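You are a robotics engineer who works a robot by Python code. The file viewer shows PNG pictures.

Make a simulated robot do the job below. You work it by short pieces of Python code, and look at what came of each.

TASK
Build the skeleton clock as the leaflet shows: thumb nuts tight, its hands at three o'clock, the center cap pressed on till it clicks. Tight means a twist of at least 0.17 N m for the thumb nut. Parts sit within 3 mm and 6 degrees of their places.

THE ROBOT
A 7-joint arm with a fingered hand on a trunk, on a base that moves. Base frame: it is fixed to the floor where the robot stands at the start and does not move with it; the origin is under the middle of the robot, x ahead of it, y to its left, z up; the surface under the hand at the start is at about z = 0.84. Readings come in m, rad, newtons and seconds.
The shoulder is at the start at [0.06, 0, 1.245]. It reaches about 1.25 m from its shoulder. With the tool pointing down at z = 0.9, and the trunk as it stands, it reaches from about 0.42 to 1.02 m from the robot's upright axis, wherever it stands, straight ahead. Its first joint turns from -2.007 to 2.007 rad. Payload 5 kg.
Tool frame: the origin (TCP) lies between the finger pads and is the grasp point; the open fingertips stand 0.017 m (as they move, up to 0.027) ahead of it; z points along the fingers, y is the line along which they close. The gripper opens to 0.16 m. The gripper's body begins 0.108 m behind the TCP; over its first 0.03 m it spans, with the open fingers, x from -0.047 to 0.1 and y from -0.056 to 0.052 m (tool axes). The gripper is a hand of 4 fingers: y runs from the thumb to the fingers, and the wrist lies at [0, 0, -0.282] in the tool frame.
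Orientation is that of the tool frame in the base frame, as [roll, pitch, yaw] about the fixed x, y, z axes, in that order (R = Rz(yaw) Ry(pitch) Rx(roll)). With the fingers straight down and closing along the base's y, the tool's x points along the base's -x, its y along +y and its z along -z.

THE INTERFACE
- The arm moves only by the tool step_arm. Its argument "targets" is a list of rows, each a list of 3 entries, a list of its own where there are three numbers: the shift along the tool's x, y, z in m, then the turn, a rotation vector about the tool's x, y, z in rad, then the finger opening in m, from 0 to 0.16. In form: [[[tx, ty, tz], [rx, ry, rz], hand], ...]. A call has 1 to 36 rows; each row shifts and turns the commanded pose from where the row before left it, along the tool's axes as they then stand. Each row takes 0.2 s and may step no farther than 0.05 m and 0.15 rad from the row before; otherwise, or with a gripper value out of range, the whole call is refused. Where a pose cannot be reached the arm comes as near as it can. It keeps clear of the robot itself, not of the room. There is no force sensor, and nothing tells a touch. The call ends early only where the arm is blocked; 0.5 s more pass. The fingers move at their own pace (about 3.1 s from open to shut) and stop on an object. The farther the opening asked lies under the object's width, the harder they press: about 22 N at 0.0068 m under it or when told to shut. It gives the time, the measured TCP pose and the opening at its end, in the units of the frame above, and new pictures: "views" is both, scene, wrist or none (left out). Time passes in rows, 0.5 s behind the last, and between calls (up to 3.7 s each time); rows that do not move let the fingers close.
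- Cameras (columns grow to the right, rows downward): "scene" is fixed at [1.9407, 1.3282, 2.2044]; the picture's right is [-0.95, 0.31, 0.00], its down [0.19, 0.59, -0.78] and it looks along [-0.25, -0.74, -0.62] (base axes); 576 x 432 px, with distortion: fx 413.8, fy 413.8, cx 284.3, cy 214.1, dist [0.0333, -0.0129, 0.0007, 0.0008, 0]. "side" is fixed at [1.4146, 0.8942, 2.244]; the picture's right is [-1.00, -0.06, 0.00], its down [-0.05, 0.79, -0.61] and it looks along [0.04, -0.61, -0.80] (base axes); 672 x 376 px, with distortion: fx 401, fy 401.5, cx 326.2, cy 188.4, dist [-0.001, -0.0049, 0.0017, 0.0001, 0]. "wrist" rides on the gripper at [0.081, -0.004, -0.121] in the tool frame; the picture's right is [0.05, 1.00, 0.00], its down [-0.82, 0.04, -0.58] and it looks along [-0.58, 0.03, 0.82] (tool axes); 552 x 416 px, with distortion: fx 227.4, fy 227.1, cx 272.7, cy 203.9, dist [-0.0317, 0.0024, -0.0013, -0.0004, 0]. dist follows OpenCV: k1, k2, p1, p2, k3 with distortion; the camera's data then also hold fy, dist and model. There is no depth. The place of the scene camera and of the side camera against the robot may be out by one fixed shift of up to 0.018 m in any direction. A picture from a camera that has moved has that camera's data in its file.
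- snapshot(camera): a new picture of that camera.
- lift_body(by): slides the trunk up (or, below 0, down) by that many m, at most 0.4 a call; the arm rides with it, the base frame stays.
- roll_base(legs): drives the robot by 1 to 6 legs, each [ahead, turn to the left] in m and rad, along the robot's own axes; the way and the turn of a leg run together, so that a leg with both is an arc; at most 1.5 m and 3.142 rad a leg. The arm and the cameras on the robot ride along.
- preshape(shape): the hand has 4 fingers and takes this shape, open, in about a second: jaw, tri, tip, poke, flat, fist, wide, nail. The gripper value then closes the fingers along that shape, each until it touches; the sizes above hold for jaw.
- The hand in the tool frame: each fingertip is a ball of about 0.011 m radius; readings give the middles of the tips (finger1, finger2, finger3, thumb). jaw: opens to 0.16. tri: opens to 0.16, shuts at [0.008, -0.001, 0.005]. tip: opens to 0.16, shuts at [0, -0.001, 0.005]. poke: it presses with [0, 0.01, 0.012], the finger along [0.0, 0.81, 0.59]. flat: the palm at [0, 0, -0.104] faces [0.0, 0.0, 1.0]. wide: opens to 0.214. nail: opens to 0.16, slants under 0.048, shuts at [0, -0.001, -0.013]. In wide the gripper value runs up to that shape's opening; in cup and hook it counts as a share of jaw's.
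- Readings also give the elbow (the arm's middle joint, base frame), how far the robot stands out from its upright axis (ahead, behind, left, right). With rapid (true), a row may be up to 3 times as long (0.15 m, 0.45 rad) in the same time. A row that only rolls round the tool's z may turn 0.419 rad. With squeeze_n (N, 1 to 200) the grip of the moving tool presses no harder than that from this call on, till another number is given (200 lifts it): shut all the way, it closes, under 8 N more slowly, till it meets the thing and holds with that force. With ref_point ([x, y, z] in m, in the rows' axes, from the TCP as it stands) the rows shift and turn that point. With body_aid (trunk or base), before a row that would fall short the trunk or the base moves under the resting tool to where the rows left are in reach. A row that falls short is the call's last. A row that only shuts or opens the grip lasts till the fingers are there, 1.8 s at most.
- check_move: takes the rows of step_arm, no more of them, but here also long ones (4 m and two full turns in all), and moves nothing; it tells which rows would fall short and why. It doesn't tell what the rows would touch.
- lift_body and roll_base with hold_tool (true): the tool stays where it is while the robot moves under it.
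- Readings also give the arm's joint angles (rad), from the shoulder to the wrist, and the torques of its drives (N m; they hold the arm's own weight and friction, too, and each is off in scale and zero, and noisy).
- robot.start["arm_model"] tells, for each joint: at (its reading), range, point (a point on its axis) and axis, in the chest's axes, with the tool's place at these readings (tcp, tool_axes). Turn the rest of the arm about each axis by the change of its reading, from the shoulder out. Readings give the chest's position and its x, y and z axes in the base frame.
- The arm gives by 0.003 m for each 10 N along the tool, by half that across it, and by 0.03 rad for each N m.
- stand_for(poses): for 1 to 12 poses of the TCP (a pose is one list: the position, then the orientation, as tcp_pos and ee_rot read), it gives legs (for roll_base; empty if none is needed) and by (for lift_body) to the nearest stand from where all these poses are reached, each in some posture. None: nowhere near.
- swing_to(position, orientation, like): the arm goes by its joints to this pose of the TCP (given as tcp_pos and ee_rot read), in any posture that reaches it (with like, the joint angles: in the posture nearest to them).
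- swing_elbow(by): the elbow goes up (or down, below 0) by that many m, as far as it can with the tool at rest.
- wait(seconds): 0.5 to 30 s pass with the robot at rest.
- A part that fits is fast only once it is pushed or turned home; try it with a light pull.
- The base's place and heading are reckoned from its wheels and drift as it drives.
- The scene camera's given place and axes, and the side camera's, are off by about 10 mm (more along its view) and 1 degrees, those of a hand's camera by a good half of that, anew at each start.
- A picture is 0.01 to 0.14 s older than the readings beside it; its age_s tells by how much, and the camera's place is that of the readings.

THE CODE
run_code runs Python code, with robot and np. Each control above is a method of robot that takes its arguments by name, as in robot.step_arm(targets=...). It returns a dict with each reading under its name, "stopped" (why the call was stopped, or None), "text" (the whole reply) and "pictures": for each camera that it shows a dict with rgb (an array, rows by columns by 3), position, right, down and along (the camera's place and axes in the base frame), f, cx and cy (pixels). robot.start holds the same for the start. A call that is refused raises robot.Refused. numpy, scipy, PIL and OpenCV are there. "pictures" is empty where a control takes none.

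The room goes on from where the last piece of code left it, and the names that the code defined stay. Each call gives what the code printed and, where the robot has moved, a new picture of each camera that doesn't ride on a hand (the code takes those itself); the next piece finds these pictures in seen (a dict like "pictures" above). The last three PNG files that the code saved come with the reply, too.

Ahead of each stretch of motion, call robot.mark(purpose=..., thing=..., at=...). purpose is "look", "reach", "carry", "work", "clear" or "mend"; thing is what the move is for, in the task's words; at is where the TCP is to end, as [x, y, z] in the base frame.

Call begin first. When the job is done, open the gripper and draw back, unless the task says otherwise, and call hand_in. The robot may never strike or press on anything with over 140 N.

Request:
begin()

```text
The code runs in /workdir/runs/start0.
time_s: 0.0
tcp_pos: [0.6163, 0.2706, 1.1477]
ee_rot: [3.141, 0.003, 3.141]
width: 0.1599
shape: jaw
fingertips: [[0.0308, 0.0902, 0.0071], [0.0011, 0.0905, 0.0073], [-0.0301, 0.0901, 0.0073], [-0.0005, -0.0926, 0.0037]]
joint angles: [-0.108, 0.456, 0.433, 1.836, -0.232, 0.906, -0.925]
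joint torques: [-1.58, -23.03, 2.95, -5.45, -0.18, -0.07, 0.01]
elbow: [0.3112, 0.0459, 1.6734]
trunk travel left (down, up): [-0.6, 0.39]
robot x, y, heading: [0.0021, 0.0003, -0.002]
stands out: [0.684, 0.312, 0.374, 0.35]
chest position: [-0.009, 0.0001, 1.2455]
chest axes: [[1.0, 0.0, 0.007], [0.0, 1.0, -0.0002], [-0.007, 0.0002, 1.0]]
at 0 s; pictures: scene, side
```

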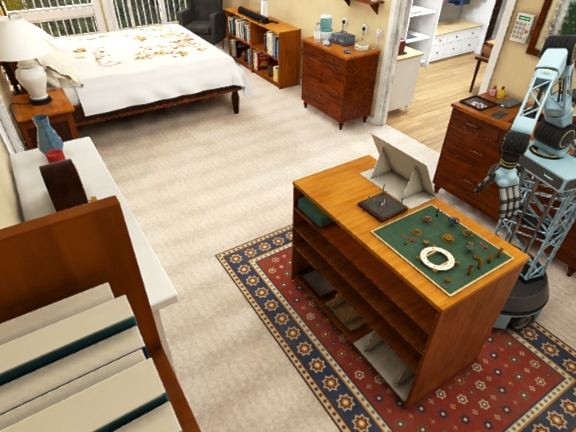

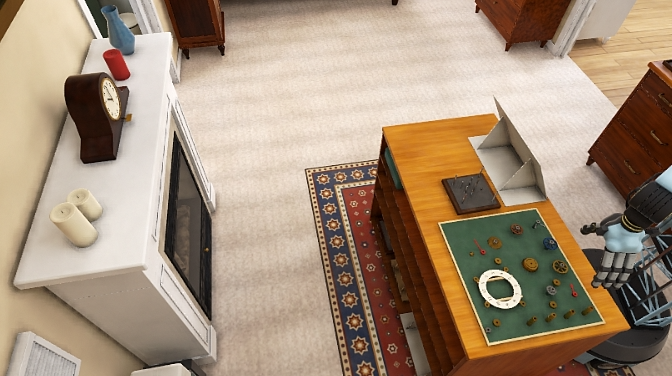

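```python
import numpy as np, cv2, json
from PIL import Image
print({k:(v if k not in('pictures',) else list(v.keys())) for k,v in robot.start.items()})
for c in ['scene','side','wrist']:
    r=robot.snapshot(camera=c)
    p=r['pictures'][c]
    print(c,{k:v for k,v in p.items() if k!='rgb'})
    globals()['P_'+c]=p
Image.fromarray(P_wrist['rgb']).resize((1104,832),Image.LANCZOS).save('w.png')
Image.fromarray(P_scene['rgb'][120:320,330:560]).resize((1150,1000),Image.LANCZOS).save('sc.png')
Image.fromarray(P_side['rgb'][90:360,400:640]).resize((960,1080),Image.LANCZOS).save('si.png')
```

```text
{'stopped': None, 'text': 'time_s: 0.0\ntcp_pos: [0.6163, 0.2706, 1.1477]\nee_rot: [3.141, 0.003, 3.141]\nwidth: 0.1599\nshape: jaw\nfingertips: [[0.0308, 0.0902, 0.0071], [0.0011, 0.0905, 0.0073], [-0.0301, 0.0901, 0.0073], [-0.0005, -0.0926, 0.0037]]\njoint angles: [-0.108, 0.456, 0.433, 1.836, -0.232, 0.906, -0.925]\njoint torques: [-1.58, -23.03, 2.95, -5.45, -0.18, -0.07, 0.01]\nelbow: [0.3112, 0.0459, 1.6734]\ntrunk travel left (down, up): [-0.6, 0.39]\nrobot x, y, heading: [0.0021, 0.0003, -0.002]\nstands out: [0.684, 0.312, 0.374, 0.35]\nchest position: [-0.009, 0.0001, 1.2455]\nchest axes: [[1.0, 0.0, 0.007], [0.0, 1.0, -0.0002], [-0.007, 0.0002, 1.0]]', 'time_s': 0.0, 'tcp_pos': [0.6163, 0.2706, 1.1477], 'ee_rot': [3.141, 0.003, 3.141], 'width': 0.1599, 'shape': 'jaw', 'fingertips': [[0.0308, 0.0902, 0.0071], [0.0011, 0.0905, 0.0073], [-0.0301, 0.0901, 0.0073], [-0.0005, -0.0926, 0.0037]], 'joint angles': [-0.108, 0.456, 0.433, 1.836, -0.232, 0.906, -0.925], 'joint torques': [-1.58, -23.03, 2.95, -5.45, -0.18, -0.07, 0.01], 'elbow': [0.3112, 0.0459, 1.6734], 'trunk travel left (down, up)': [-0.6, 0.39], 'robot x, y, heading': [0.0021, 0.0003, -0.002], 'stands out': [0.684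, 0.312, 0.374, 0.35], 'chest position': [-0.009, 0.0001, 1.2455], 'chest axes': [[1.0, 0.0, 0.007], [0.0, 1.0, -0.0002], [-0.007, 0.0002, 1.0]], 'pictures': ['scene', 'wrist', 'side'], 'arm_model': {'at': [-0.10786, 0.45518, 0.43232, 1.83609, -0.23213, 0.90583, -0.9245], 'range': [[-1.95477, 1.95477], [-0.31416, 2.70526], [-2.56563, 2.56563], [0.03491, 2.56563], [-2.86234, 2.86234], [-2.00713, 2.00713], [-3.00197, 3.00197]], 'point': [[0.068, -0.0002, -0.1019], [0.0687, -0.0002, -0.0019], [0.1351, 0.0069, 0.1322], [0.323, 0.0452, 0.4275], [0.4415, 0.1228, 0.3681], [0.6358, 0.2714, 0.1722], [0.6349, 0.2715, 0.1022]], 'axis': [[-0.007, 0.0002, -1.0], [-0.1077, 0.9942, 0.0009], [0.4433, 0.0472, 0.8951], [-0.4706, 0.8622, 0.1876], [0.62, 0.4744, -0.625], [-0.6024, 0.7982, 0.0083], [-0.0131, 0.0005, -0.9999]], 'slides': [False, False, False, False, False, False, False], 'tcp': [0.6321, 0.2716, -0.1095], 'tool_axes': [[-0.9999, -0.0002, 0.0131], [-0.0002, 1.0, 0.0005], [-0.0131, 0.0005, -0.9999]]}}
scene {'position': array([1.9407, 1.3282, 2.2044]), 'right': array([-0.9495,  0.3139,  0.    ]), 'down': array([ 0.1947,  0.5891, -0.7843]), 'along': array([-0.2462, -0.7446, -0.6204]), 'f': 413.8, 'cx': 284.3, 'cy': 214.1, 'fy': 413.8, 'dist': array([ 0.0333, -0.0129,  0.0007,  0.0008,  0.    ]), 'model': 'radial', 'age_s': 0.023}
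side {'position': array([1.4146, 0.8942, 2.244 ]), 'right': array([-0.9982, -0.0592,  0.    ]), 'down': array([-0.0471,  0.7938, -0.6063]), 'along': array([ 0.0359, -0.6053, -0.7952]), 'f': 401.0, 'cx': 326.2, 'cy': 188.4, 'fy': 401.5, 'dist': array([-0.001 , -0.0049,  0.0017,  0.0001,  0.    ]), 'model': 'radial', 'age_s': 0.022}
wrist {'position': array([0.5372, 0.2684, 1.2681]), 'right': array([-5.130e-02,  9.987e-01, -3.000e-04]), 'down': array([0.8146, 0.042 , 0.5784]), 'along': array([ 0.5777,  0.0294, -0.8157]), 'f': 227.4, 'cx': 272.7, 'cy': 203.9, 'fy': 227.1, 'dist': array([-0.0317,  0.0024, -0.0013, -0.0004,  0.    ]), 'model': 'radial', 'age_s': 0.033}
at 0 s; pictures: w.png, sc.png, si.png
```

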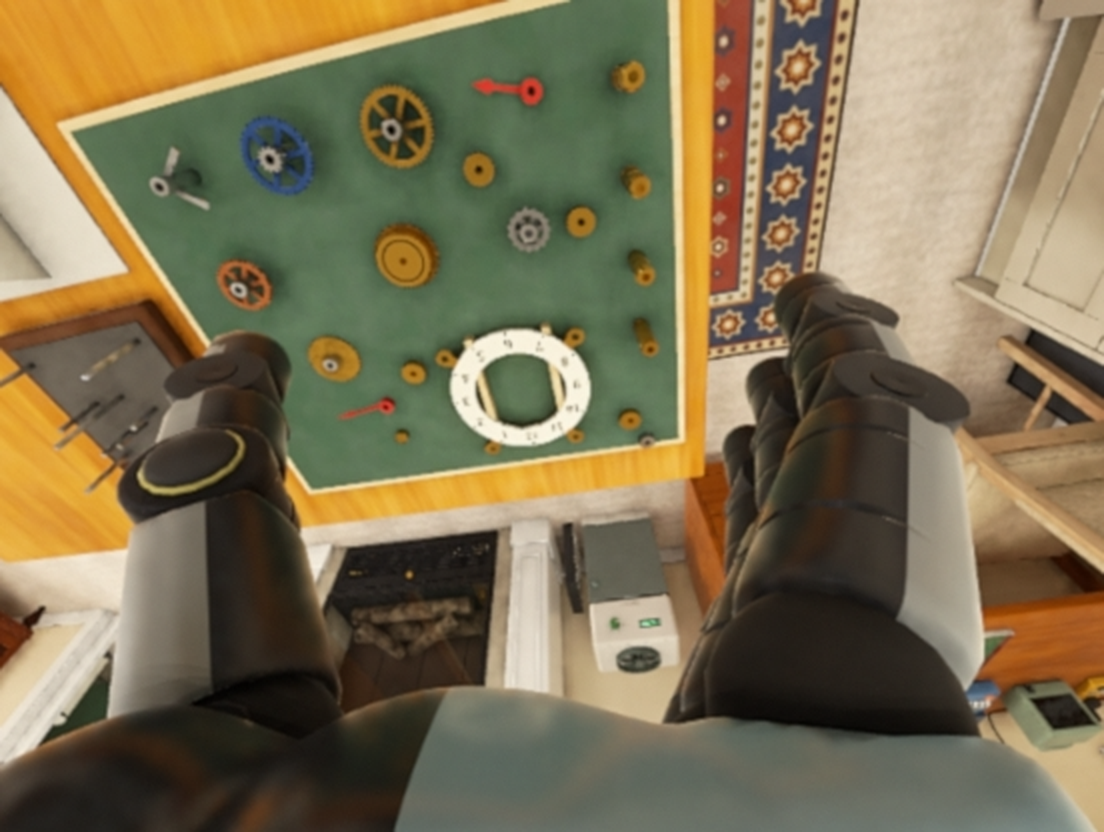

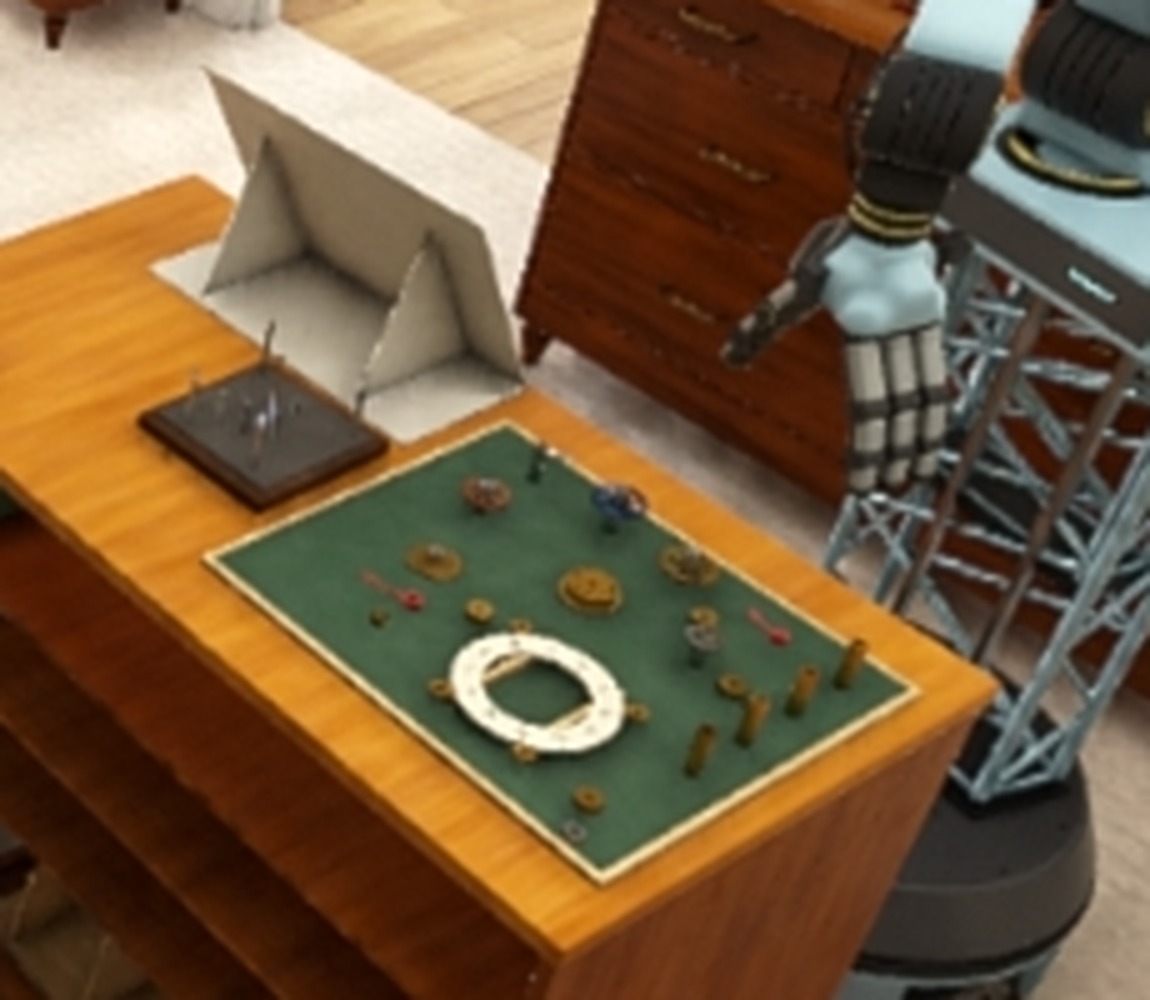

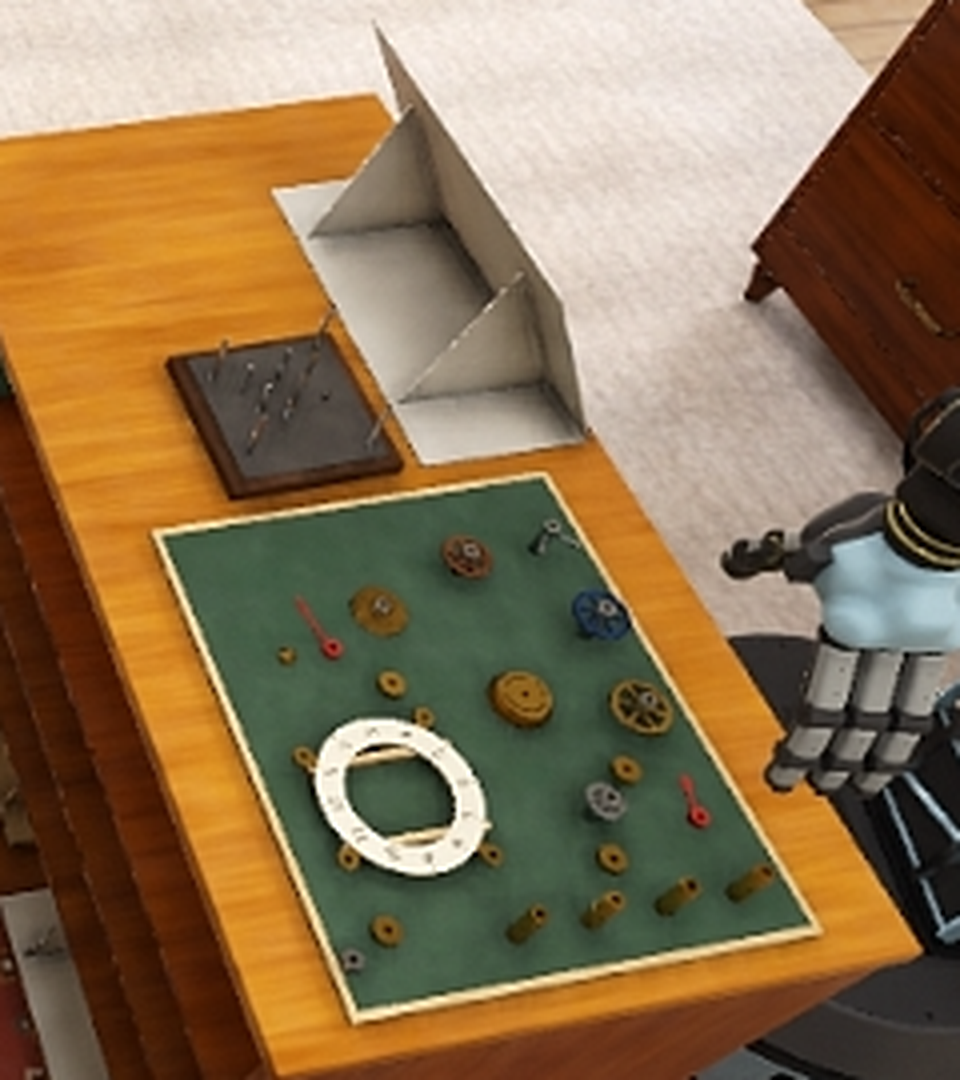

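```python
from scipy.spatial.transform import Rotation as Rot
from scipy.optimize import least_squares
def camR(p): return np.array([p['right'],p['down'],p['along']],float)
def Kof(p): return np.array([[p['f'],0,p['cx']],[0,p.get('fy',p['f']),p['cy']],[0,0,1.]])
def ray(p,uv):
    x=cv2.undistortPoints(np.array(uv,float).reshape(-1,1,2),Kof(p),np.array(p['dist'],float)).reshape(-1,2)
    d=np.c_[x,np.ones(len(x))]@camR(p)
    d/=np.linalg.norm(d,axis=1)[:,None]
    return d if np.ndim(uv)>1 else d[0]
def proj(p,X):
    X=np.array(X,float); Xc=(X.reshape(-1,3)-p['position'])@camR(p).T
    uv,_=cv2.projectPoints(Xc,np.zeros(3),np.zeros(3),Kof(p),np.array(p['dist'],float))
    uv=uv.reshape(-1,2)
    return uv if X.ndim>1 else uv[0]
def onz(p,uv,z):
    d=ray(p,uv); o=np.array(p['position'])
    if d.ndim==1: return o+d*(z-o[2])/d[2]
    return o+d*((z-o[2])/d[:,2])[:,None]
def tri(obs):
    A=np.zeros((3,3));b=np.zeros(3)
    for p,uv in obs:
        d=ray(p,uv);M=np.eye(3)-np.outer(d,d);A+=M;b+=M@p['position']
    X=np.linalg.solve(A,b)
    return X,[np.round(proj(p,X)-uv,1) for p,uv in obs]
np.set_printoptions(precision=4,suppress=True,linewidth=160)
sc=lambda x,y:(330+(x+.5)/5-.5,120+(y+.5)/5-.5)
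si=lambda x,y:(400+(x+.5)/4-.5,90+(y+.5)/4-.5)
wr=lambda x,y:((x+.5)/2-.5,(y+.5)/2-.5)
pts={'leaf top far':(sc(207,68),si(375,20)),'leaf top near':(sc(480,222),si(563,300)),'leaf bot near':(sc(524,385),si(587,437)),
'foot far':(sc(150,268),si(272,190)),'foot near':(sc(402,441),si(420,464)),
'mat1':(sc(507,421),si(546,473)),'mat2':(sc(204,558),si(152,532)),'mat3':(sc(601,884),si(355,1022)),'mat4':(sc(921,691),si(822,932)),
'table':(sc(998,685),si(921,953)),'base1':(sc(138,420),si(166,358)),'base2':(sc(258,505),si(230,494)),'base3':(sc(389,441),si(403,464))}
for k,(a,b) in pts.items(): print(k,*tri([(P_scene,a),(P_side,b)]))
for k,w in {'mat1':wr(58,123),'mat2':wr(310,493),'mat3':wr(685,442)}.items():
    print(k,onz(P_wrist,w,0.84),*tri([(P_scene,pts[k][0]),(P_side,pts[k][1]),(P_wrist,w)]))
```

```text
leaf top far [ 0.7407 -0.6222  1.0441] [array([2. , 1.5]), array([-1.9, -2.5])]
leaf top near [ 0.6639 -0.1731  1.078 ] [array([3.3, 1.5]), array([-3.6, -3.3])]
leaf bot near [ 0.5207 -0.2069  0.817 ] [array([3. , 1.2]), array([-3.3, -2.7])]
foot far [ 0.7909 -0.6025  0.7848] [array([2.1, 1.4]), array([-2. , -2.4])]
foot near [ 0.7115 -0.1567  0.8192] [array([2.7, 1.3]), array([-2.7, -2.6])]
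mat1 [ 0.5772 -0.1559  0.8158] [array([3. , 1.2]), array([-3.2, -2.7])]
mat2 [ 1.0085 -0.0522  0.8161] [array([2.3, 1.3]), array([-2.2, -2.5])]
mat3 [0.895  0.4455 0.8304] [array([3.4, 1.3]), array([-3.3, -3.2])]
mat4 [0.4785 0.3471 0.8422] [array([4. , 0.8]), array([-4.6, -3.3])]
table [0.3947 0.3572 0.8345] [array([4.4, 0.8]), array([-5.4, -3.5])]
base1 [ 0.963  -0.2964  0.8075] [array([1.9, 1.2]), array([-1.8, -2.2])]
base2 [ 0.9254 -0.0951  0.8315] [array([2.4, 1.3]), array([-2.2, -2.5])]
base3 [ 0.7366 -0.146   0.8328] [array([2.8, 1.3]), array([-2.8, -2.7])]
mat1 [ 0.5737 -0.1325  0.84  ] [ 0.576  -0.1571  0.8142] [array([3. , 1.3]), array([-3.1, -2.7]), array([-0.2,  0.1])]
mat2 [ 0.9967 -0.0259  0.84  ] [ 1.0138 -0.0409  0.8263] [array([2.7, 1.4]), array([-2.6, -1.6]), array([-1.8,  0.5])]
mat3 [0.8822 0.4563 0.84  ] [0.8939 0.4511 0.8331] [array([4.6, 1.8]), array([-2.4, -1.8]), array([-3.8,  1.7])]
at 0 s; pictures: none, as the robot has not moved
```

```python
import pickle, time
def Rof(rpy): return Rot.from_euler('xyz',rpy).as_matrix()
def rpyof(R): return Rot.from_matrix(R).as_euler('xyz')
def Rz(a): return Rot.from_euler('z',a).as_matrix()
def Ry(a): return Rot.from_euler('y',a).as_matrix()
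def Rx(a): return Rot.from_euler('x',a).as_matrix()
RD=np.diag([-1.,1,-1])
class S: pass
S.last=robot.start; S.p=np.array(robot.start['tcp_pos']); S.R=Rof(robot.start['ee_rot']); S.w=0.16
PICS=[]
def keep(p,name,r=None):
    r=r or S.last
    p=dict(p); p['name']=name; p['tp']=np.array(r['tcp_pos']); p['tR']=Rof(r['ee_rot']); p['tips']=np.array(r['fingertips']); p['width']=r['width']; p['q']=np.array(r['joint angles']); p['cp']=S.p.copy(); p['cR']=S.R.copy()
    PICS.append(p); return p
keep(P_wrist,'start')
def snap(name):
    r=robot.snapshot(camera='wrist')
    p=keep(r['pictures']['wrist'],name); p['i']=len(PICS)-1
    return p
def rows_to(p0,R0,w0,p1,R1,w1,step=0.045,rstep=0.14,nmin=1):
    rv=Rot.from_matrix(R0.T@R1).as_rotvec(); d=np.linalg.norm(p1-p0); a=np.linalg.norm(rv)
    n=max(nmin,int(np.ceil(d/step-1e-9)),int(np.ceil(a/rstep-1e-9)))
    rows=[];R=R0.copy()
    for i in range(n):
        rows.append([(R.T@(p1-p0)/n).tolist(),(rv/n).tolist(),float(w1)])
        R=R@Rot.from_rotvec(rv/n).as_matrix()
    return rows
def plan(wps):
    p,R,w=S.p.copy(),S.R.copy(),S.w; rows=[]
    for wp in wps:
        p1=np.array(wp.get('p',p),float);R1=wp.get('R',R);w1=wp.get('w',w)
        rows+=rows_to(p,R,w,p1,R1,w1,wp.get('step',0.045),wp.get('rstep',0.14),wp.get('n',1))
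        p,R,w=p1,R1,w1
    return rows,p,R,w
def report(r):
    e=np.array(r['tcp_pos'])-S.p; er=Rot.from_matrix(Rof(r['ee_rot'])@S.R.T).as_rotvec()
    print('t',r['time_s'],'tcp',r['tcp_pos'],'err mm',np.round(e*1e3,1),'rot',np.round(er,3),'w',r['width'],'stop',r['stopped'])
def go(wps,**kw):
    rows,p,R,w=plan(wps)
    for i in range(0,len(rows),36):
        r=robot.step_arm(targets=rows[i:i+36],**kw); S.last=r
        if r['stopped']: 
            print('STOPPED',r['text']); S.p=np.array(r['tcp_pos']);S.R=Rof(r['ee_rot']);S.w=w; return r
    S.p,S.R,S.w=p,R,w; report(r); return r
def chk(wps):
    rows,p,R,w=plan(wps); r=robot.check_move(targets=rows[:36]); print(r['text']); return r
def show(p,fn,box=None,k=2,flip=False):
    im=p['rgb']
    if box is not None:
        x0,y0,x1,y1=[int(v) for v in box]; im=im[max(y0,0):y1,max(x0,0):x1]
    im=cv2.resize(im,None,fx=k,fy=k,interpolation=cv2.INTER_CUBIC)
    if flip: im=im[::-1,::-1]
    Image.fromarray(np.ascontiguousarray(im)).save(fn)
Rl=Rz(0.17)@Ry(-np.radians(38))@RD
print(Rl[:,2])
W=[dict(p=[0.63,0.08,1.11],R=RD),dict(p=[0.56,-0.12,1.12],R=Rz(0.08)@Ry(-np.radians(15))@RD),dict(p=[0.54,-0.425,1.05],R=Rl)]
chk(W)
```

```text
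[ 0.6068  0.1042 -0.788 ]
every row is in reach
fingertips at the last pose, as now bent (base frame): [[0.507, -0.338, 1.025], [0.53, -0.334, 1.043], [0.553, -0.33, 1.061], [0.559, -0.514, 1.045]]
at 0 s; pictures: scene, side
```

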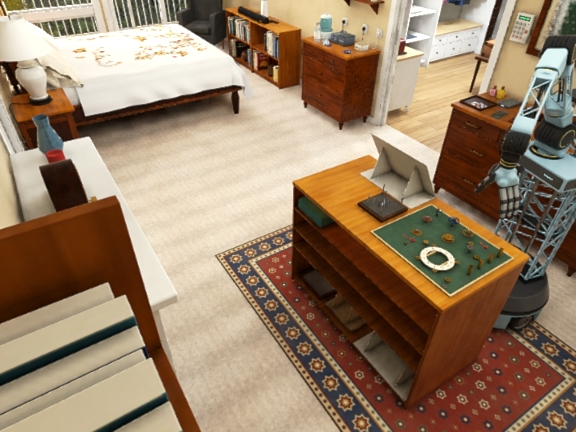

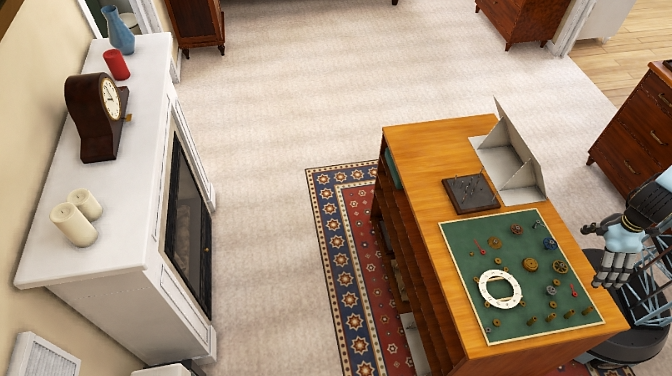

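```python
robot.mark(purpose='look',thing='leaflet',at=[0.54,-0.425,1.05])
go(W[:1]); a=snap('way1')
go(W[1:2]); b=snap('way2')
show(a,'a.png');show(b,'b.png')
print(S.last['text'])
```

```text
t 2.2 tcp [0.6309, 0.0821, 1.1093] err mm [ 0.9  2.1 -0.7] rot [ 0.001 -0.003 -0.001] w 0.1599 stop None
t 3.7 tcp [0.5606, -0.1205, 1.118] err mm [ 0.6 -0.5 -2. ] rot [-0.001  0.001  0.005] w 0.1599 stop None
time_s: 3.7
tcp_pos: [0.5606, -0.1205, 1.118]
ee_rot: [-3.141, 0.261, -3.056]
width: 0.1599
shape: jaw
fingertips: [[0.0295, 0.0902, 0.0051], [0.0, 0.0901, 0.0066], [-0.0304, 0.0902, 0.0057], [-0.0005, -0.0926, 0.0037]]
joint angles: [0.593, 0.211, 0.34, 2.292, 0.044, 0.412, -1.962]
joint torques: [-1.01, -16.26, -0.05, -4.94, 0.0, -0.41, -0.05]
elbow: [0.1884, -0.0696, 1.7228]
joints allow a turn about the tool's z of: [5.934, -2.094]
trunk travel left (down, up): [-0.6, 0.39]
robot x, y, heading: [0.0021, 0.0003, -0.002]
stands out: [0.598, 0.312, 0.35, 0.35]
chest position: [-0.0088, 0.0003, 1.2457]
chest axes: [[1.0, 0.0002, 0.0068], [-0.0002, 1.0, -0.0004], [-0.0068, 0.0004, 1.0]]
at 4 s; pictures: scene, side, a.png, b.png
```

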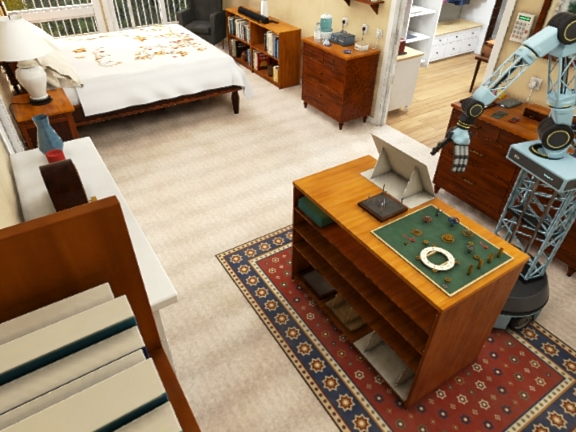

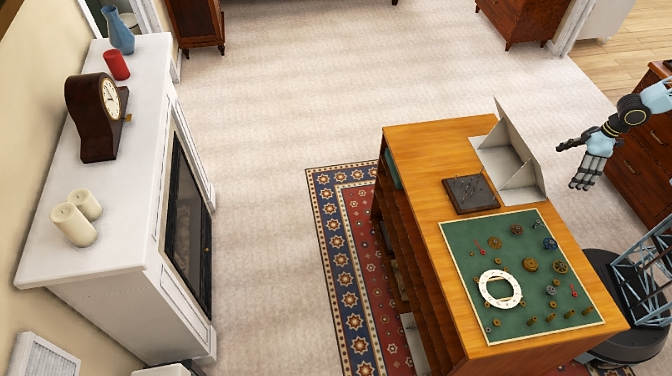

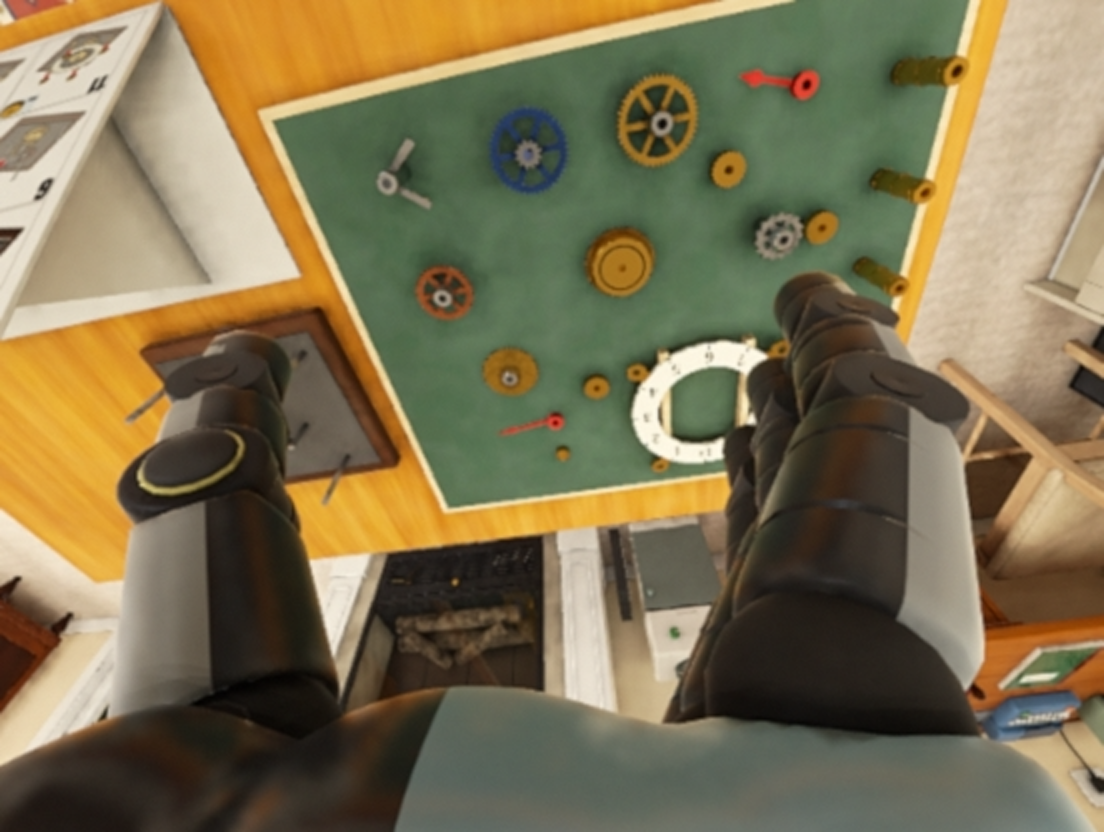

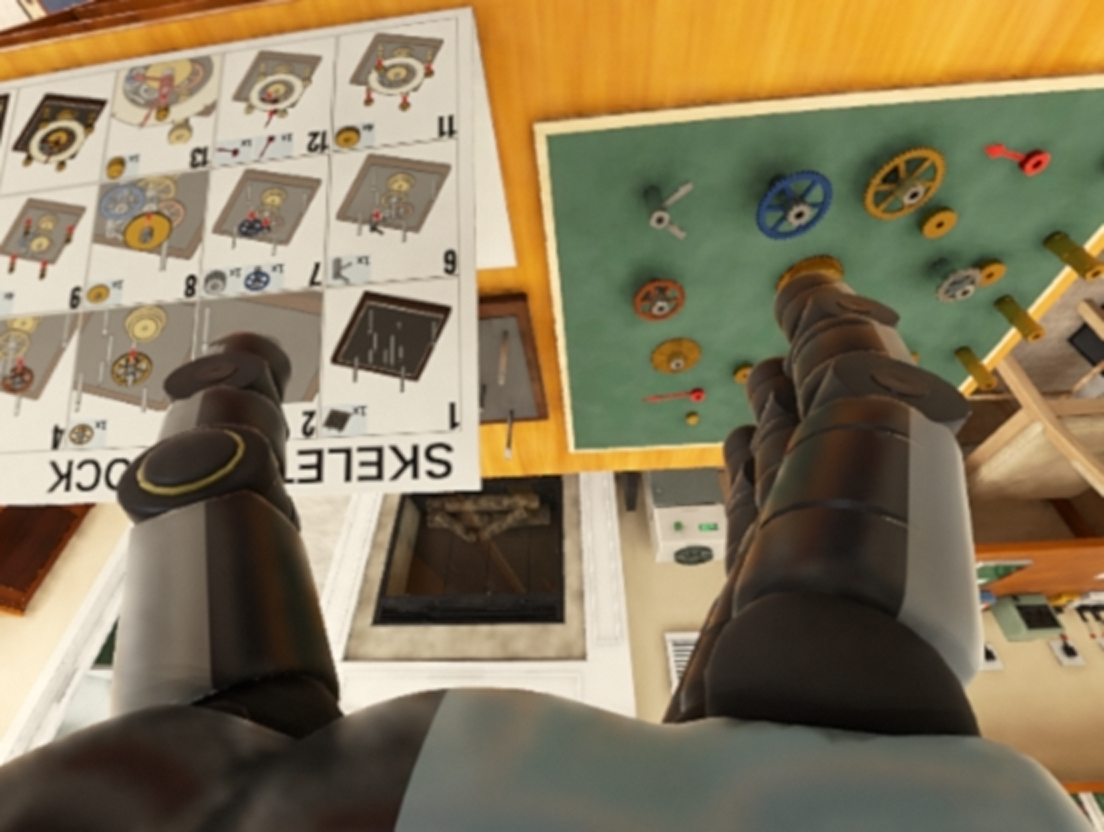

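```python
print(tri([(a,wr(163,3)),(b,wr(471,7))]))
print(tri([(a,wr(259,111)),(b,wr(533,123)),(PICS[0],wr(58,123))]))
print(tri([(a,wr(446,513)),(b,wr(569,451)),(PICS[0],wr(310,493))]))
print(tri([(b,wr(481,490)),(P_scene,pts['leaf top near'][0]),(P_side,pts['leaf top near'][1])]))
for p in PICS:
    print(p['tR'].T@(p['position']-p['tp']), camR(p)@p['tR'])
```

```text
(array([ 0.5137, -0.18  ,  0.8345]), [array([-0.3,  1.3]), array([ 0.6, -1.3])])
(array([ 0.5741, -0.1323,  0.8386]), [array([-1.7,  0.9]), array([ 1., -1.]), array([1. , 0.2])])
(array([ 1.0057, -0.0295,  0.8311]), [array([-1.2, -0.3]), array([0.4, 0.4]), array([ 0.8, -0.1])])
(array([ 0.6788, -0.1492,  1.0945]), [array([-6.9,  4. ]), array([4.2, 1.5]), array([-4.2, -1.6])])
[ 0.0787 -0.0022 -0.1206] [[ 0.0519  0.9987  0.0007]
 [-0.8163  0.0428 -0.5759]
 [-0.5752  0.0293  0.8174]]
[ 0.079  -0.0031 -0.1208] [[ 0.0513  0.9987 -0.0011]
 [-0.8161  0.0413 -0.5764]
 [-0.5756  0.0305  0.8171]]
[ 0.0794 -0.0052 -0.1206] [[ 0.0523  0.9986  0.0015]
 [-0.8146  0.0435 -0.5783]
 [-0.5776  0.0291  0.8159]]
at 4 s; pictures: none, as the robot has not moved
```

```python
for i in range(2):
    r=robot.snapshot(camera='wrist'); print(r['text']); print(r.keys()); p=r['pictures']['wrist']; print(p['position'],camR(p))
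print(b['position'],b['cp'],b['cR'].T@(b['position']-b['cp']), a['cR'].T@(a['position']-a['cp']))
```

```text
taken
dict_keys(['stopped', 'text', 'taken', 'pictures'])
[ 0.4536 -0.1348  1.214 ] [[-0.1352  0.9907 -0.0155]
 [ 0.6317  0.0982  0.7689]
 [ 0.7633  0.0942 -0.6392]]
taken
dict_keys(['stopped', 'text', 'taken', 'pictures'])
[ 0.4536 -0.1348  1.214 ] [[-0.1352  0.9907 -0.0155]
 [ 0.6317  0.0982  0.7689]
 [ 0.7633  0.0942 -0.6392]]
[ 0.4536 -0.1348  1.214 ] [ 0.56 -0.12  1.12] [ 0.0793 -0.0062 -0.1186] [ 0.0785 -0.001  -0.1199]
at 4 s; pictures: none, as the robot has not moved
```

```python
CAMP=np.array([0.079,-0.0035,-0.1207]); CAMR=np.array([[0.0518,0.9987,0.0004],[-0.8157,0.0425,-0.5769],[-0.5761,0.0296,0.8168]])
def fakecam(p,R):
    c=dict(P_wrist); M=CAMR@R.T; c['position']=np.array(p)+R@CAMP; c['right'],c['down'],c['along']=M; return c
L0=np.array([0.514,-0.180,0.835]); Lu=np.array([0.517,0.097,0.85]); Lr=np.array([0.185,-0.983,0]); Ln=np.cross(Lr,Lu); print(Ln)
def leafpose(s,t,d,pitch):
    R=Rz(0.186)@Ry(-np.radians(pitch))@RD
    c=L0+Lr*s+Lu*t+Ln*d
    return c-R@CAMP,R
for s,t,d,pi in [(0.14,0.10,0.19,45),(0.33,0.10,0.19,45),(0.14,0.13,0.185,52)]:
    p,R=leafpose(s,t,d,pi); c=fakecam(p,R)
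    print(p,[round(float((p+R@np.array(x)-L0)@Ln),3) for x in S.last['fingertips']])
    for tt in (0,0.09,0.18,0.27): print([tuple(np.round(proj(c,L0+Lr*ss+Lu*tt)).astype(int).tolist()) for ss in (0,.09,.18,.27,.36,.45)])
```

```text
[-0.8356 -0.1573  0.5262]
[ 0.571  -0.3082  0.9905] [0.056, 0.048, 0.042, 0.051]
[(487, -33), (355, -48), (214, -59), (71, -65), (-68, -68), (-214, -78)]
[(447, 110), (335, 102), (218, 96), (99, 91), (-15, 87), (-125, 84)]
[(415, 213), (321, 209), (221, 205), (122, 201), (24, 196), (-69, 192)]
[(391, 288), (309, 287), (225, 284), (139, 280), (55, 276), (-27, 271)]
[ 0.6061 -0.495   0.9905] [0.056, 0.048, 0.042, 0.051]
[(729, -3), (618, -16), (501, -32), (370, -47), (230, -58), (87, -64)]
[(649, 127), (559, 119), (458, 111), (348, 103), (231, 96), (112, 91)]
[(593, 220), (513, 217), (426, 214), (331, 210), (233, 206), (133, 201)]
[(548, 290), (477, 290), (400, 289), (319, 287), (234, 284), (148, 281)]
[ 0.5932 -0.3041  1.0308] [0.055, 0.05, 0.047, 0.053]
[(562, -189), (387, -212), (200, -231), (4, -248), (-225, -291), (-636, -446)]
[(482, 27), (351, 15), (212, 5), (71, 0), (-65, -3), (-202, -9)]
[(433, 157), (329, 151), (219, 145), (109, 141), (2, 136), (-100, 133)]
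[(399, 241), (314, 238), (225, 235), (135, 231), (47, 227), (-38, 222)]
at 4 s; pictures: none, as the robot has not moved
```

```python
p,R=leafpose(0.12,0.075,0.195,41)
robot.mark(purpose='look',thing='leaflet',at=p.tolist())
go([dict(p=p,R=R)]); l1=snap('leaf1')
show(l1,'a.png',k=3,flip=True)
```

```text
t 6.2 tcp [0.551, -0.291, 0.9607] err mm [ 3.2  1.2 -1.4] rot [ 0.001 -0.     0.003] w 0.1599 stop None
at 6 s; pictures: scene, side, a.png
```

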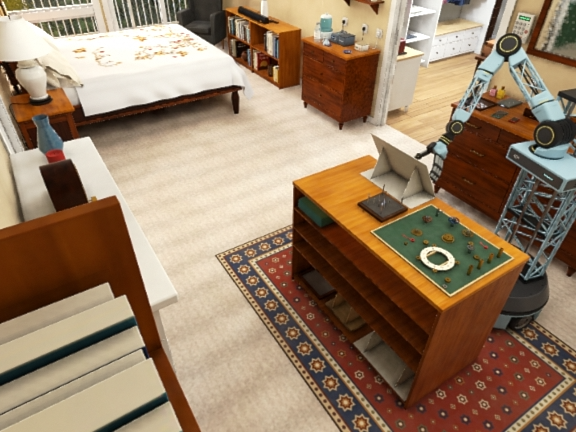

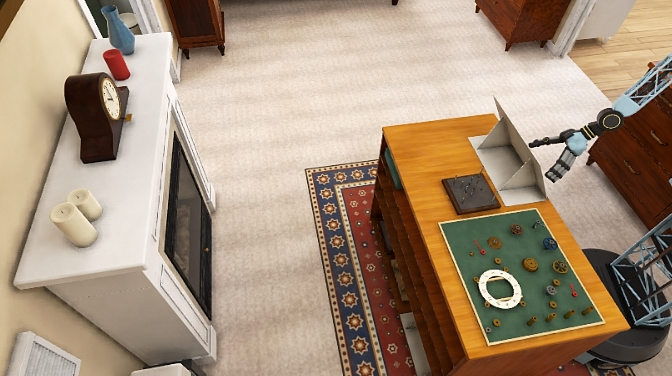

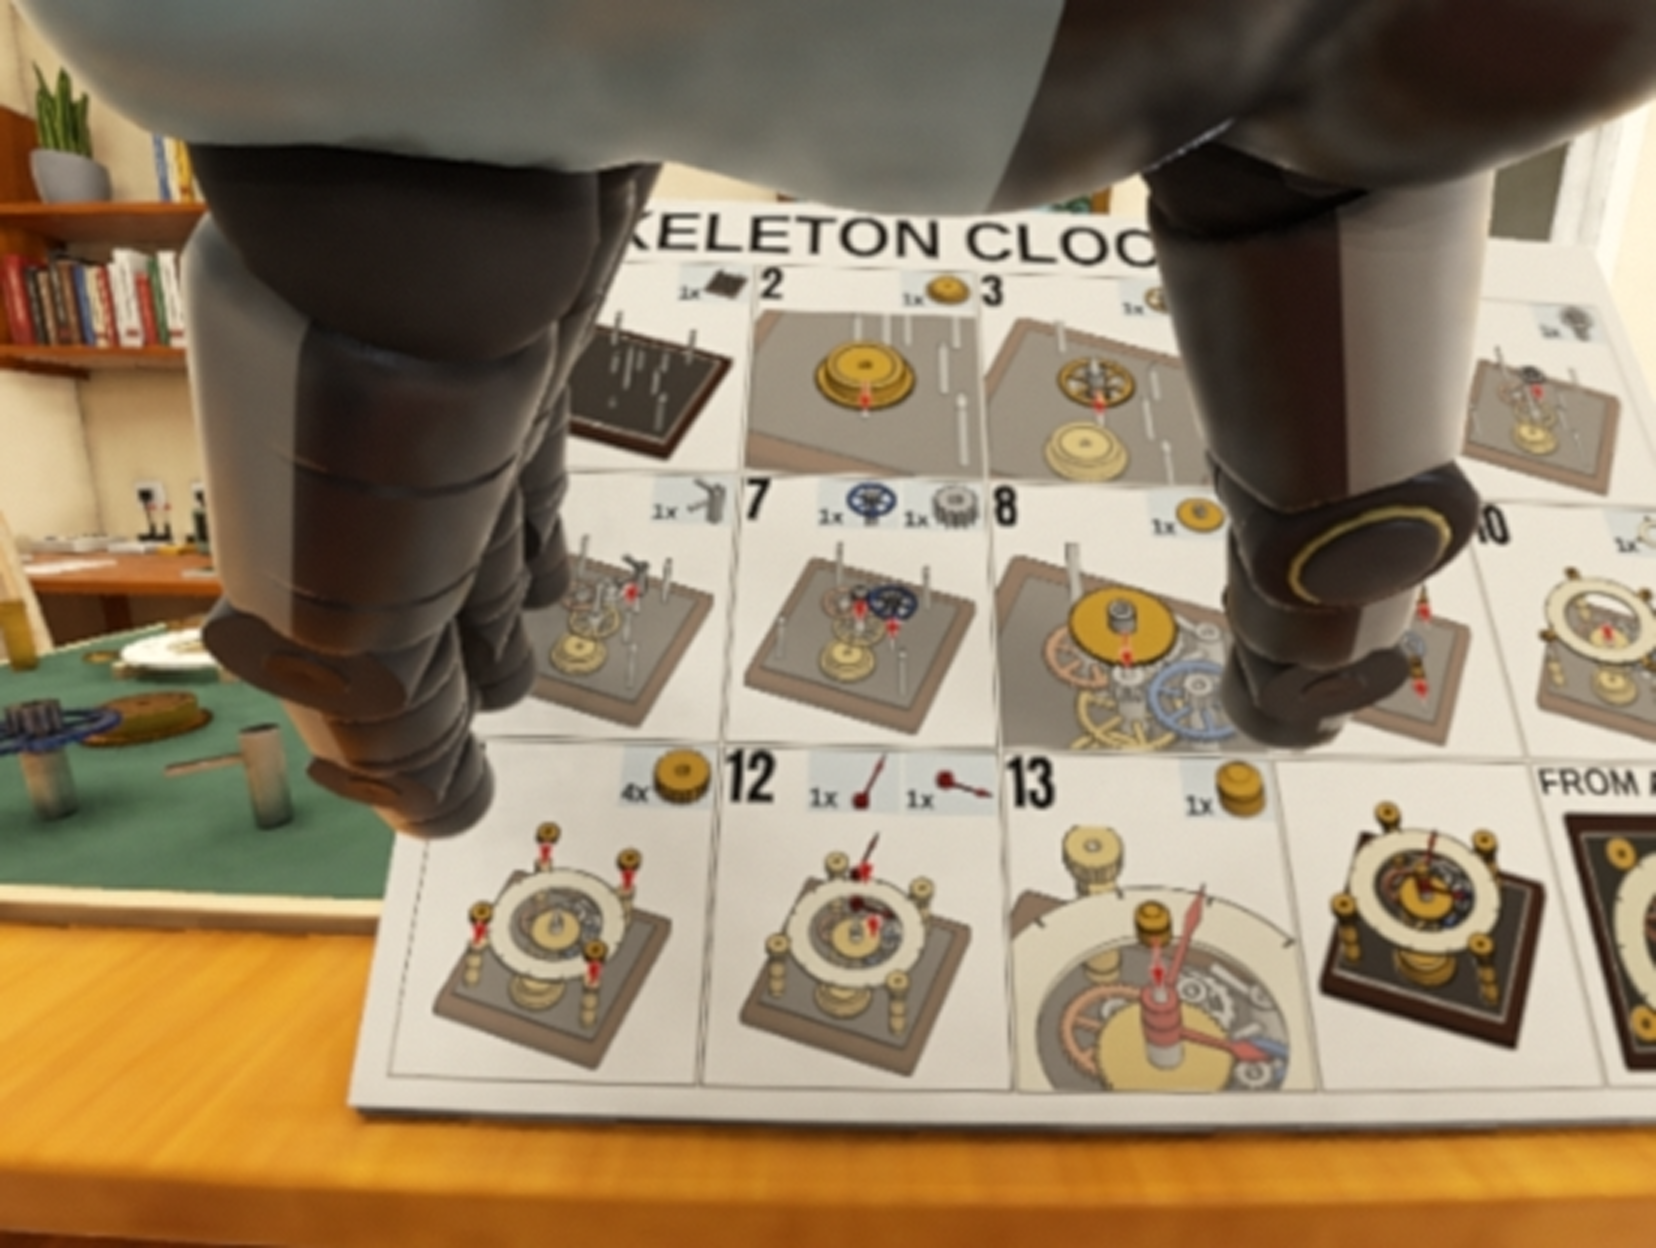

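```python
fl=lambda x,y,k=3:(551-((x+.5)/k-.5),415-((y+.5)/k-.5))
print(tri([(a,wr(163,3)),(b,wr(471,7)),(l1,fl(350,1104))]))
G={'11bl':(wr(456,18),fl(388,1073)),'12bl':(wr(338,34),fl(700,1083)),'13bl':(wr(224,52),fl(1014,1089)),'12tl':(wr(331,154),fl(721,740)),'13tl':(wr(212,170),fl(1000,748)),'7tl':(wr(325,292),fl(741,470)),'8tl':(wr(198,302),fl(988,478))}
Q=[]
for k,(u,v) in G.items():
    X,e=tri([(b,u),(l1,v)]); Q.append(X); print(k,X,e,(X-L0)@np.array([Lr,Lu,Ln]).T)
```

```text
(array([ 0.5145, -0.1782,  0.8403]), [array([-1.7,  1.5]), array([1.4, 0.6]), array([ 2.6, -3.4])])
11bl [ 0.5196 -0.1882  0.8506] [array([-0.2,  0.4]), array([ 0.7, -0.5])] [0.0091 0.0153 0.0048]
12bl [ 0.5373 -0.2635  0.8513] [array([-0.3,  0.5]), array([ 0.8, -0.7])] [0.0864 0.0178 0.0023]
13bl [ 0.555  -0.3393  0.8529] [array([ 0.2, -0.1]), array([-0.3,  0.3])] [0.1642 0.0209 0.0002]
12tl [ 0.5808 -0.2529  0.9239] [array([ 0.3, -0.2]), array([-0.5,  0.3])] [0.084  0.103  0.0024]
13tl [ 0.5999 -0.3298  0.9239] [array([ 0.8, -0.3]), array([-0.9,  0.6])] [ 0.1631  0.1055 -0.0015]
7tl [ 0.6263 -0.242   0.9979] [array([ 0.9, -0.5]), array([-0.9,  0.7])] [0.0817 0.1905 0.0016]
8tl [ 0.6441 -0.3197  0.9984] [array([ 1.2, -0.4]), array([-1.1,  0.8])] [ 0.1614  0.1926 -0.0008]
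at 6 s; pictures: none, as the robot has not moved
```

```python
Q=np.array(Q); c0=Q.mean(0); Ln=np.linalg.svd(Q-c0)[2][2]; Ln*=np.sign(Ln[2]); Lr=np.cross([0,0,1],Ln); Lr/=np.linalg.norm(Lr); Lu=np.cross(Ln,Lr); print(Ln,Lr,Lu)
L0=Q[0].copy(); L0-=Ln*((L0-c0)@Ln)
def leafpose(s,t,d,pitch):
    R=Rz(0.23)@Ry(-np.radians(pitch))@RD
    c=L0+Lr*s+Lu*t+Ln*d
    return c-R@CAMP,R
def rect(p,s0,s1,t0,t1,res=0.00025):
    ss,tt=np.meshgrid(np.arange(s0,s1,res),np.arange(t1,t0,-res))
    X=L0+ss[...,None]*Lr+tt[...,None]*Lu
    uv=proj(p,X.reshape(-1,3)).reshape(ss.shape+(2,)).astype(np.float32)
    return cv2.remap(p['rgb'],uv[...,0],uv[...,1],cv2.INTER_CUBIC)
p,R=leafpose(0.31,0.055,0.17,45)
print(p,[round(float((p+R@np.array(x)-L0)@Ln),3) for x in S.last['fingertips']])
c=fakecam(p,R)
for tt in (0,0.087,0.174,0.26): print([tuple(np.round(proj(c,L0+Lr*ss+Lu*tt)).astype(int).tolist()) for ss in (.158,.237,.316,.395)])
```

```text
[-0.8264 -0.1894  0.5302] [ 0.2233 -0.9747  0.    ] [0.5168 0.1184 0.8479]
[ 0.6133 -0.4805  0.9579] [0.037, 0.029, 0.023, 0.031]
[(505, 37), (389, 25), (263, 15), (133, 8)]
[(460, 168), (363, 162), (259, 157), (152, 152)]
[(426, 260), (343, 258), (256, 255), (167, 251)]
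[(401, 326), (329, 325), (254, 323), (178, 321)]
at 6 s; pictures: none, as the robot has not moved
```

```python
p,R=leafpose(0.31,0.055,0.18,45)
robot.mark(purpose='look',thing='leaflet',at=p.tolist())
go([dict(p=p,R=R)]); l2=snap('leaf2')
Image.fromarray(rect(l2,0.15,0.41,-0.005,0.18,0.00018)).save('a.png')
```

```text
t 7.8 tcp [0.6081, -0.4798, 0.9628] err mm [ 3.   2.6 -0.4] rot [-0.     0.003  0.004] w 0.1599 stop None
at 8 s; pictures: scene, side, a.png
```

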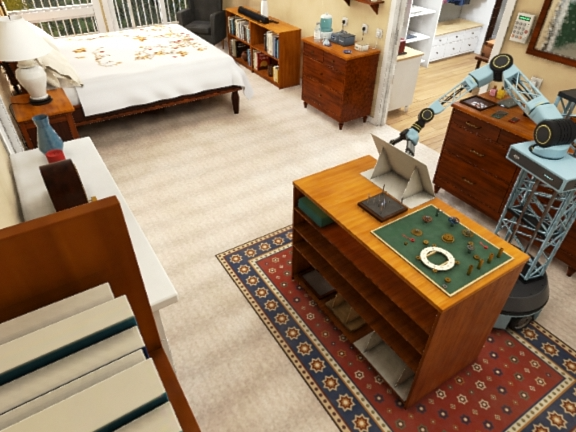

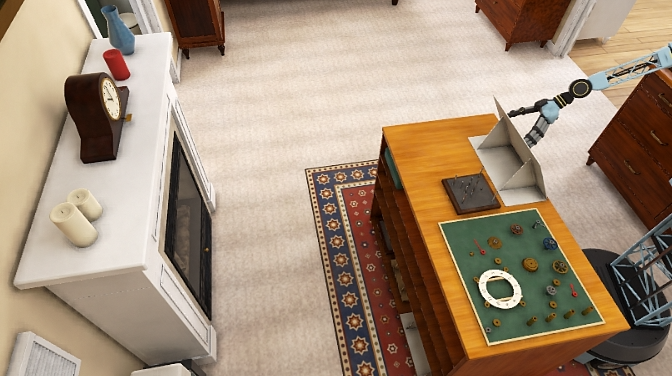

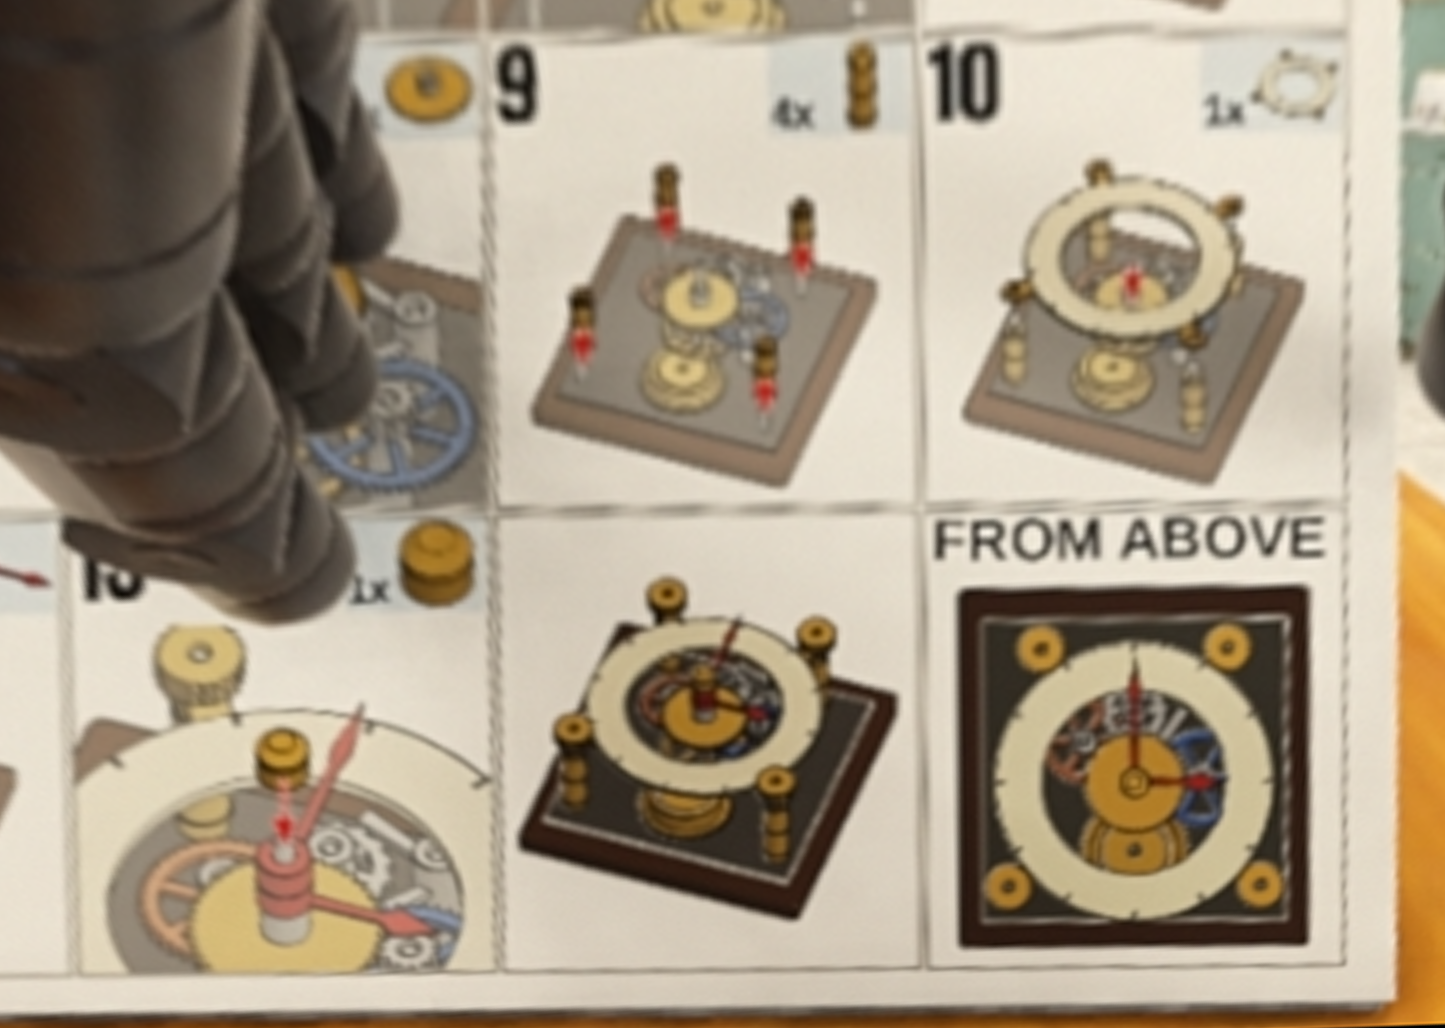

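```python
p,R=leafpose(0.29,0.165,0.18,45)
robot.mark(purpose='look',thing='leaflet',at=p.tolist())
go([dict(p=p,R=R)]); l3=snap('leaf3')
p,R=leafpose(0.10,0.155,0.18,45)
robot.mark(purpose='look',thing='leaflet',at=p.tolist())
go([dict(p=p,R=R)]); l4=snap('leaf4')
Image.fromarray(rect(l3,0.15,0.40,0.08,0.27,0.00017)).save('a.png')
Image.fromarray(rect(l4,-0.005,0.245,0.08,0.27,0.00017)).save('b.png')
```

```text
t 8.9 tcp [0.6572, -0.4491, 1.055] err mm [-0.3  0.8 -1.5] rot [-0.001  0.004  0.   ] w 0.1599 stop None
t 10.4 tcp [0.6105, -0.2654, 1.0461] err mm [ 0.6  0.5 -1.9] rot [-0.001 -0.001 -0.002] w 0.1599 stop None
at 10 s; pictures: scene, side, a.png, b.png
```

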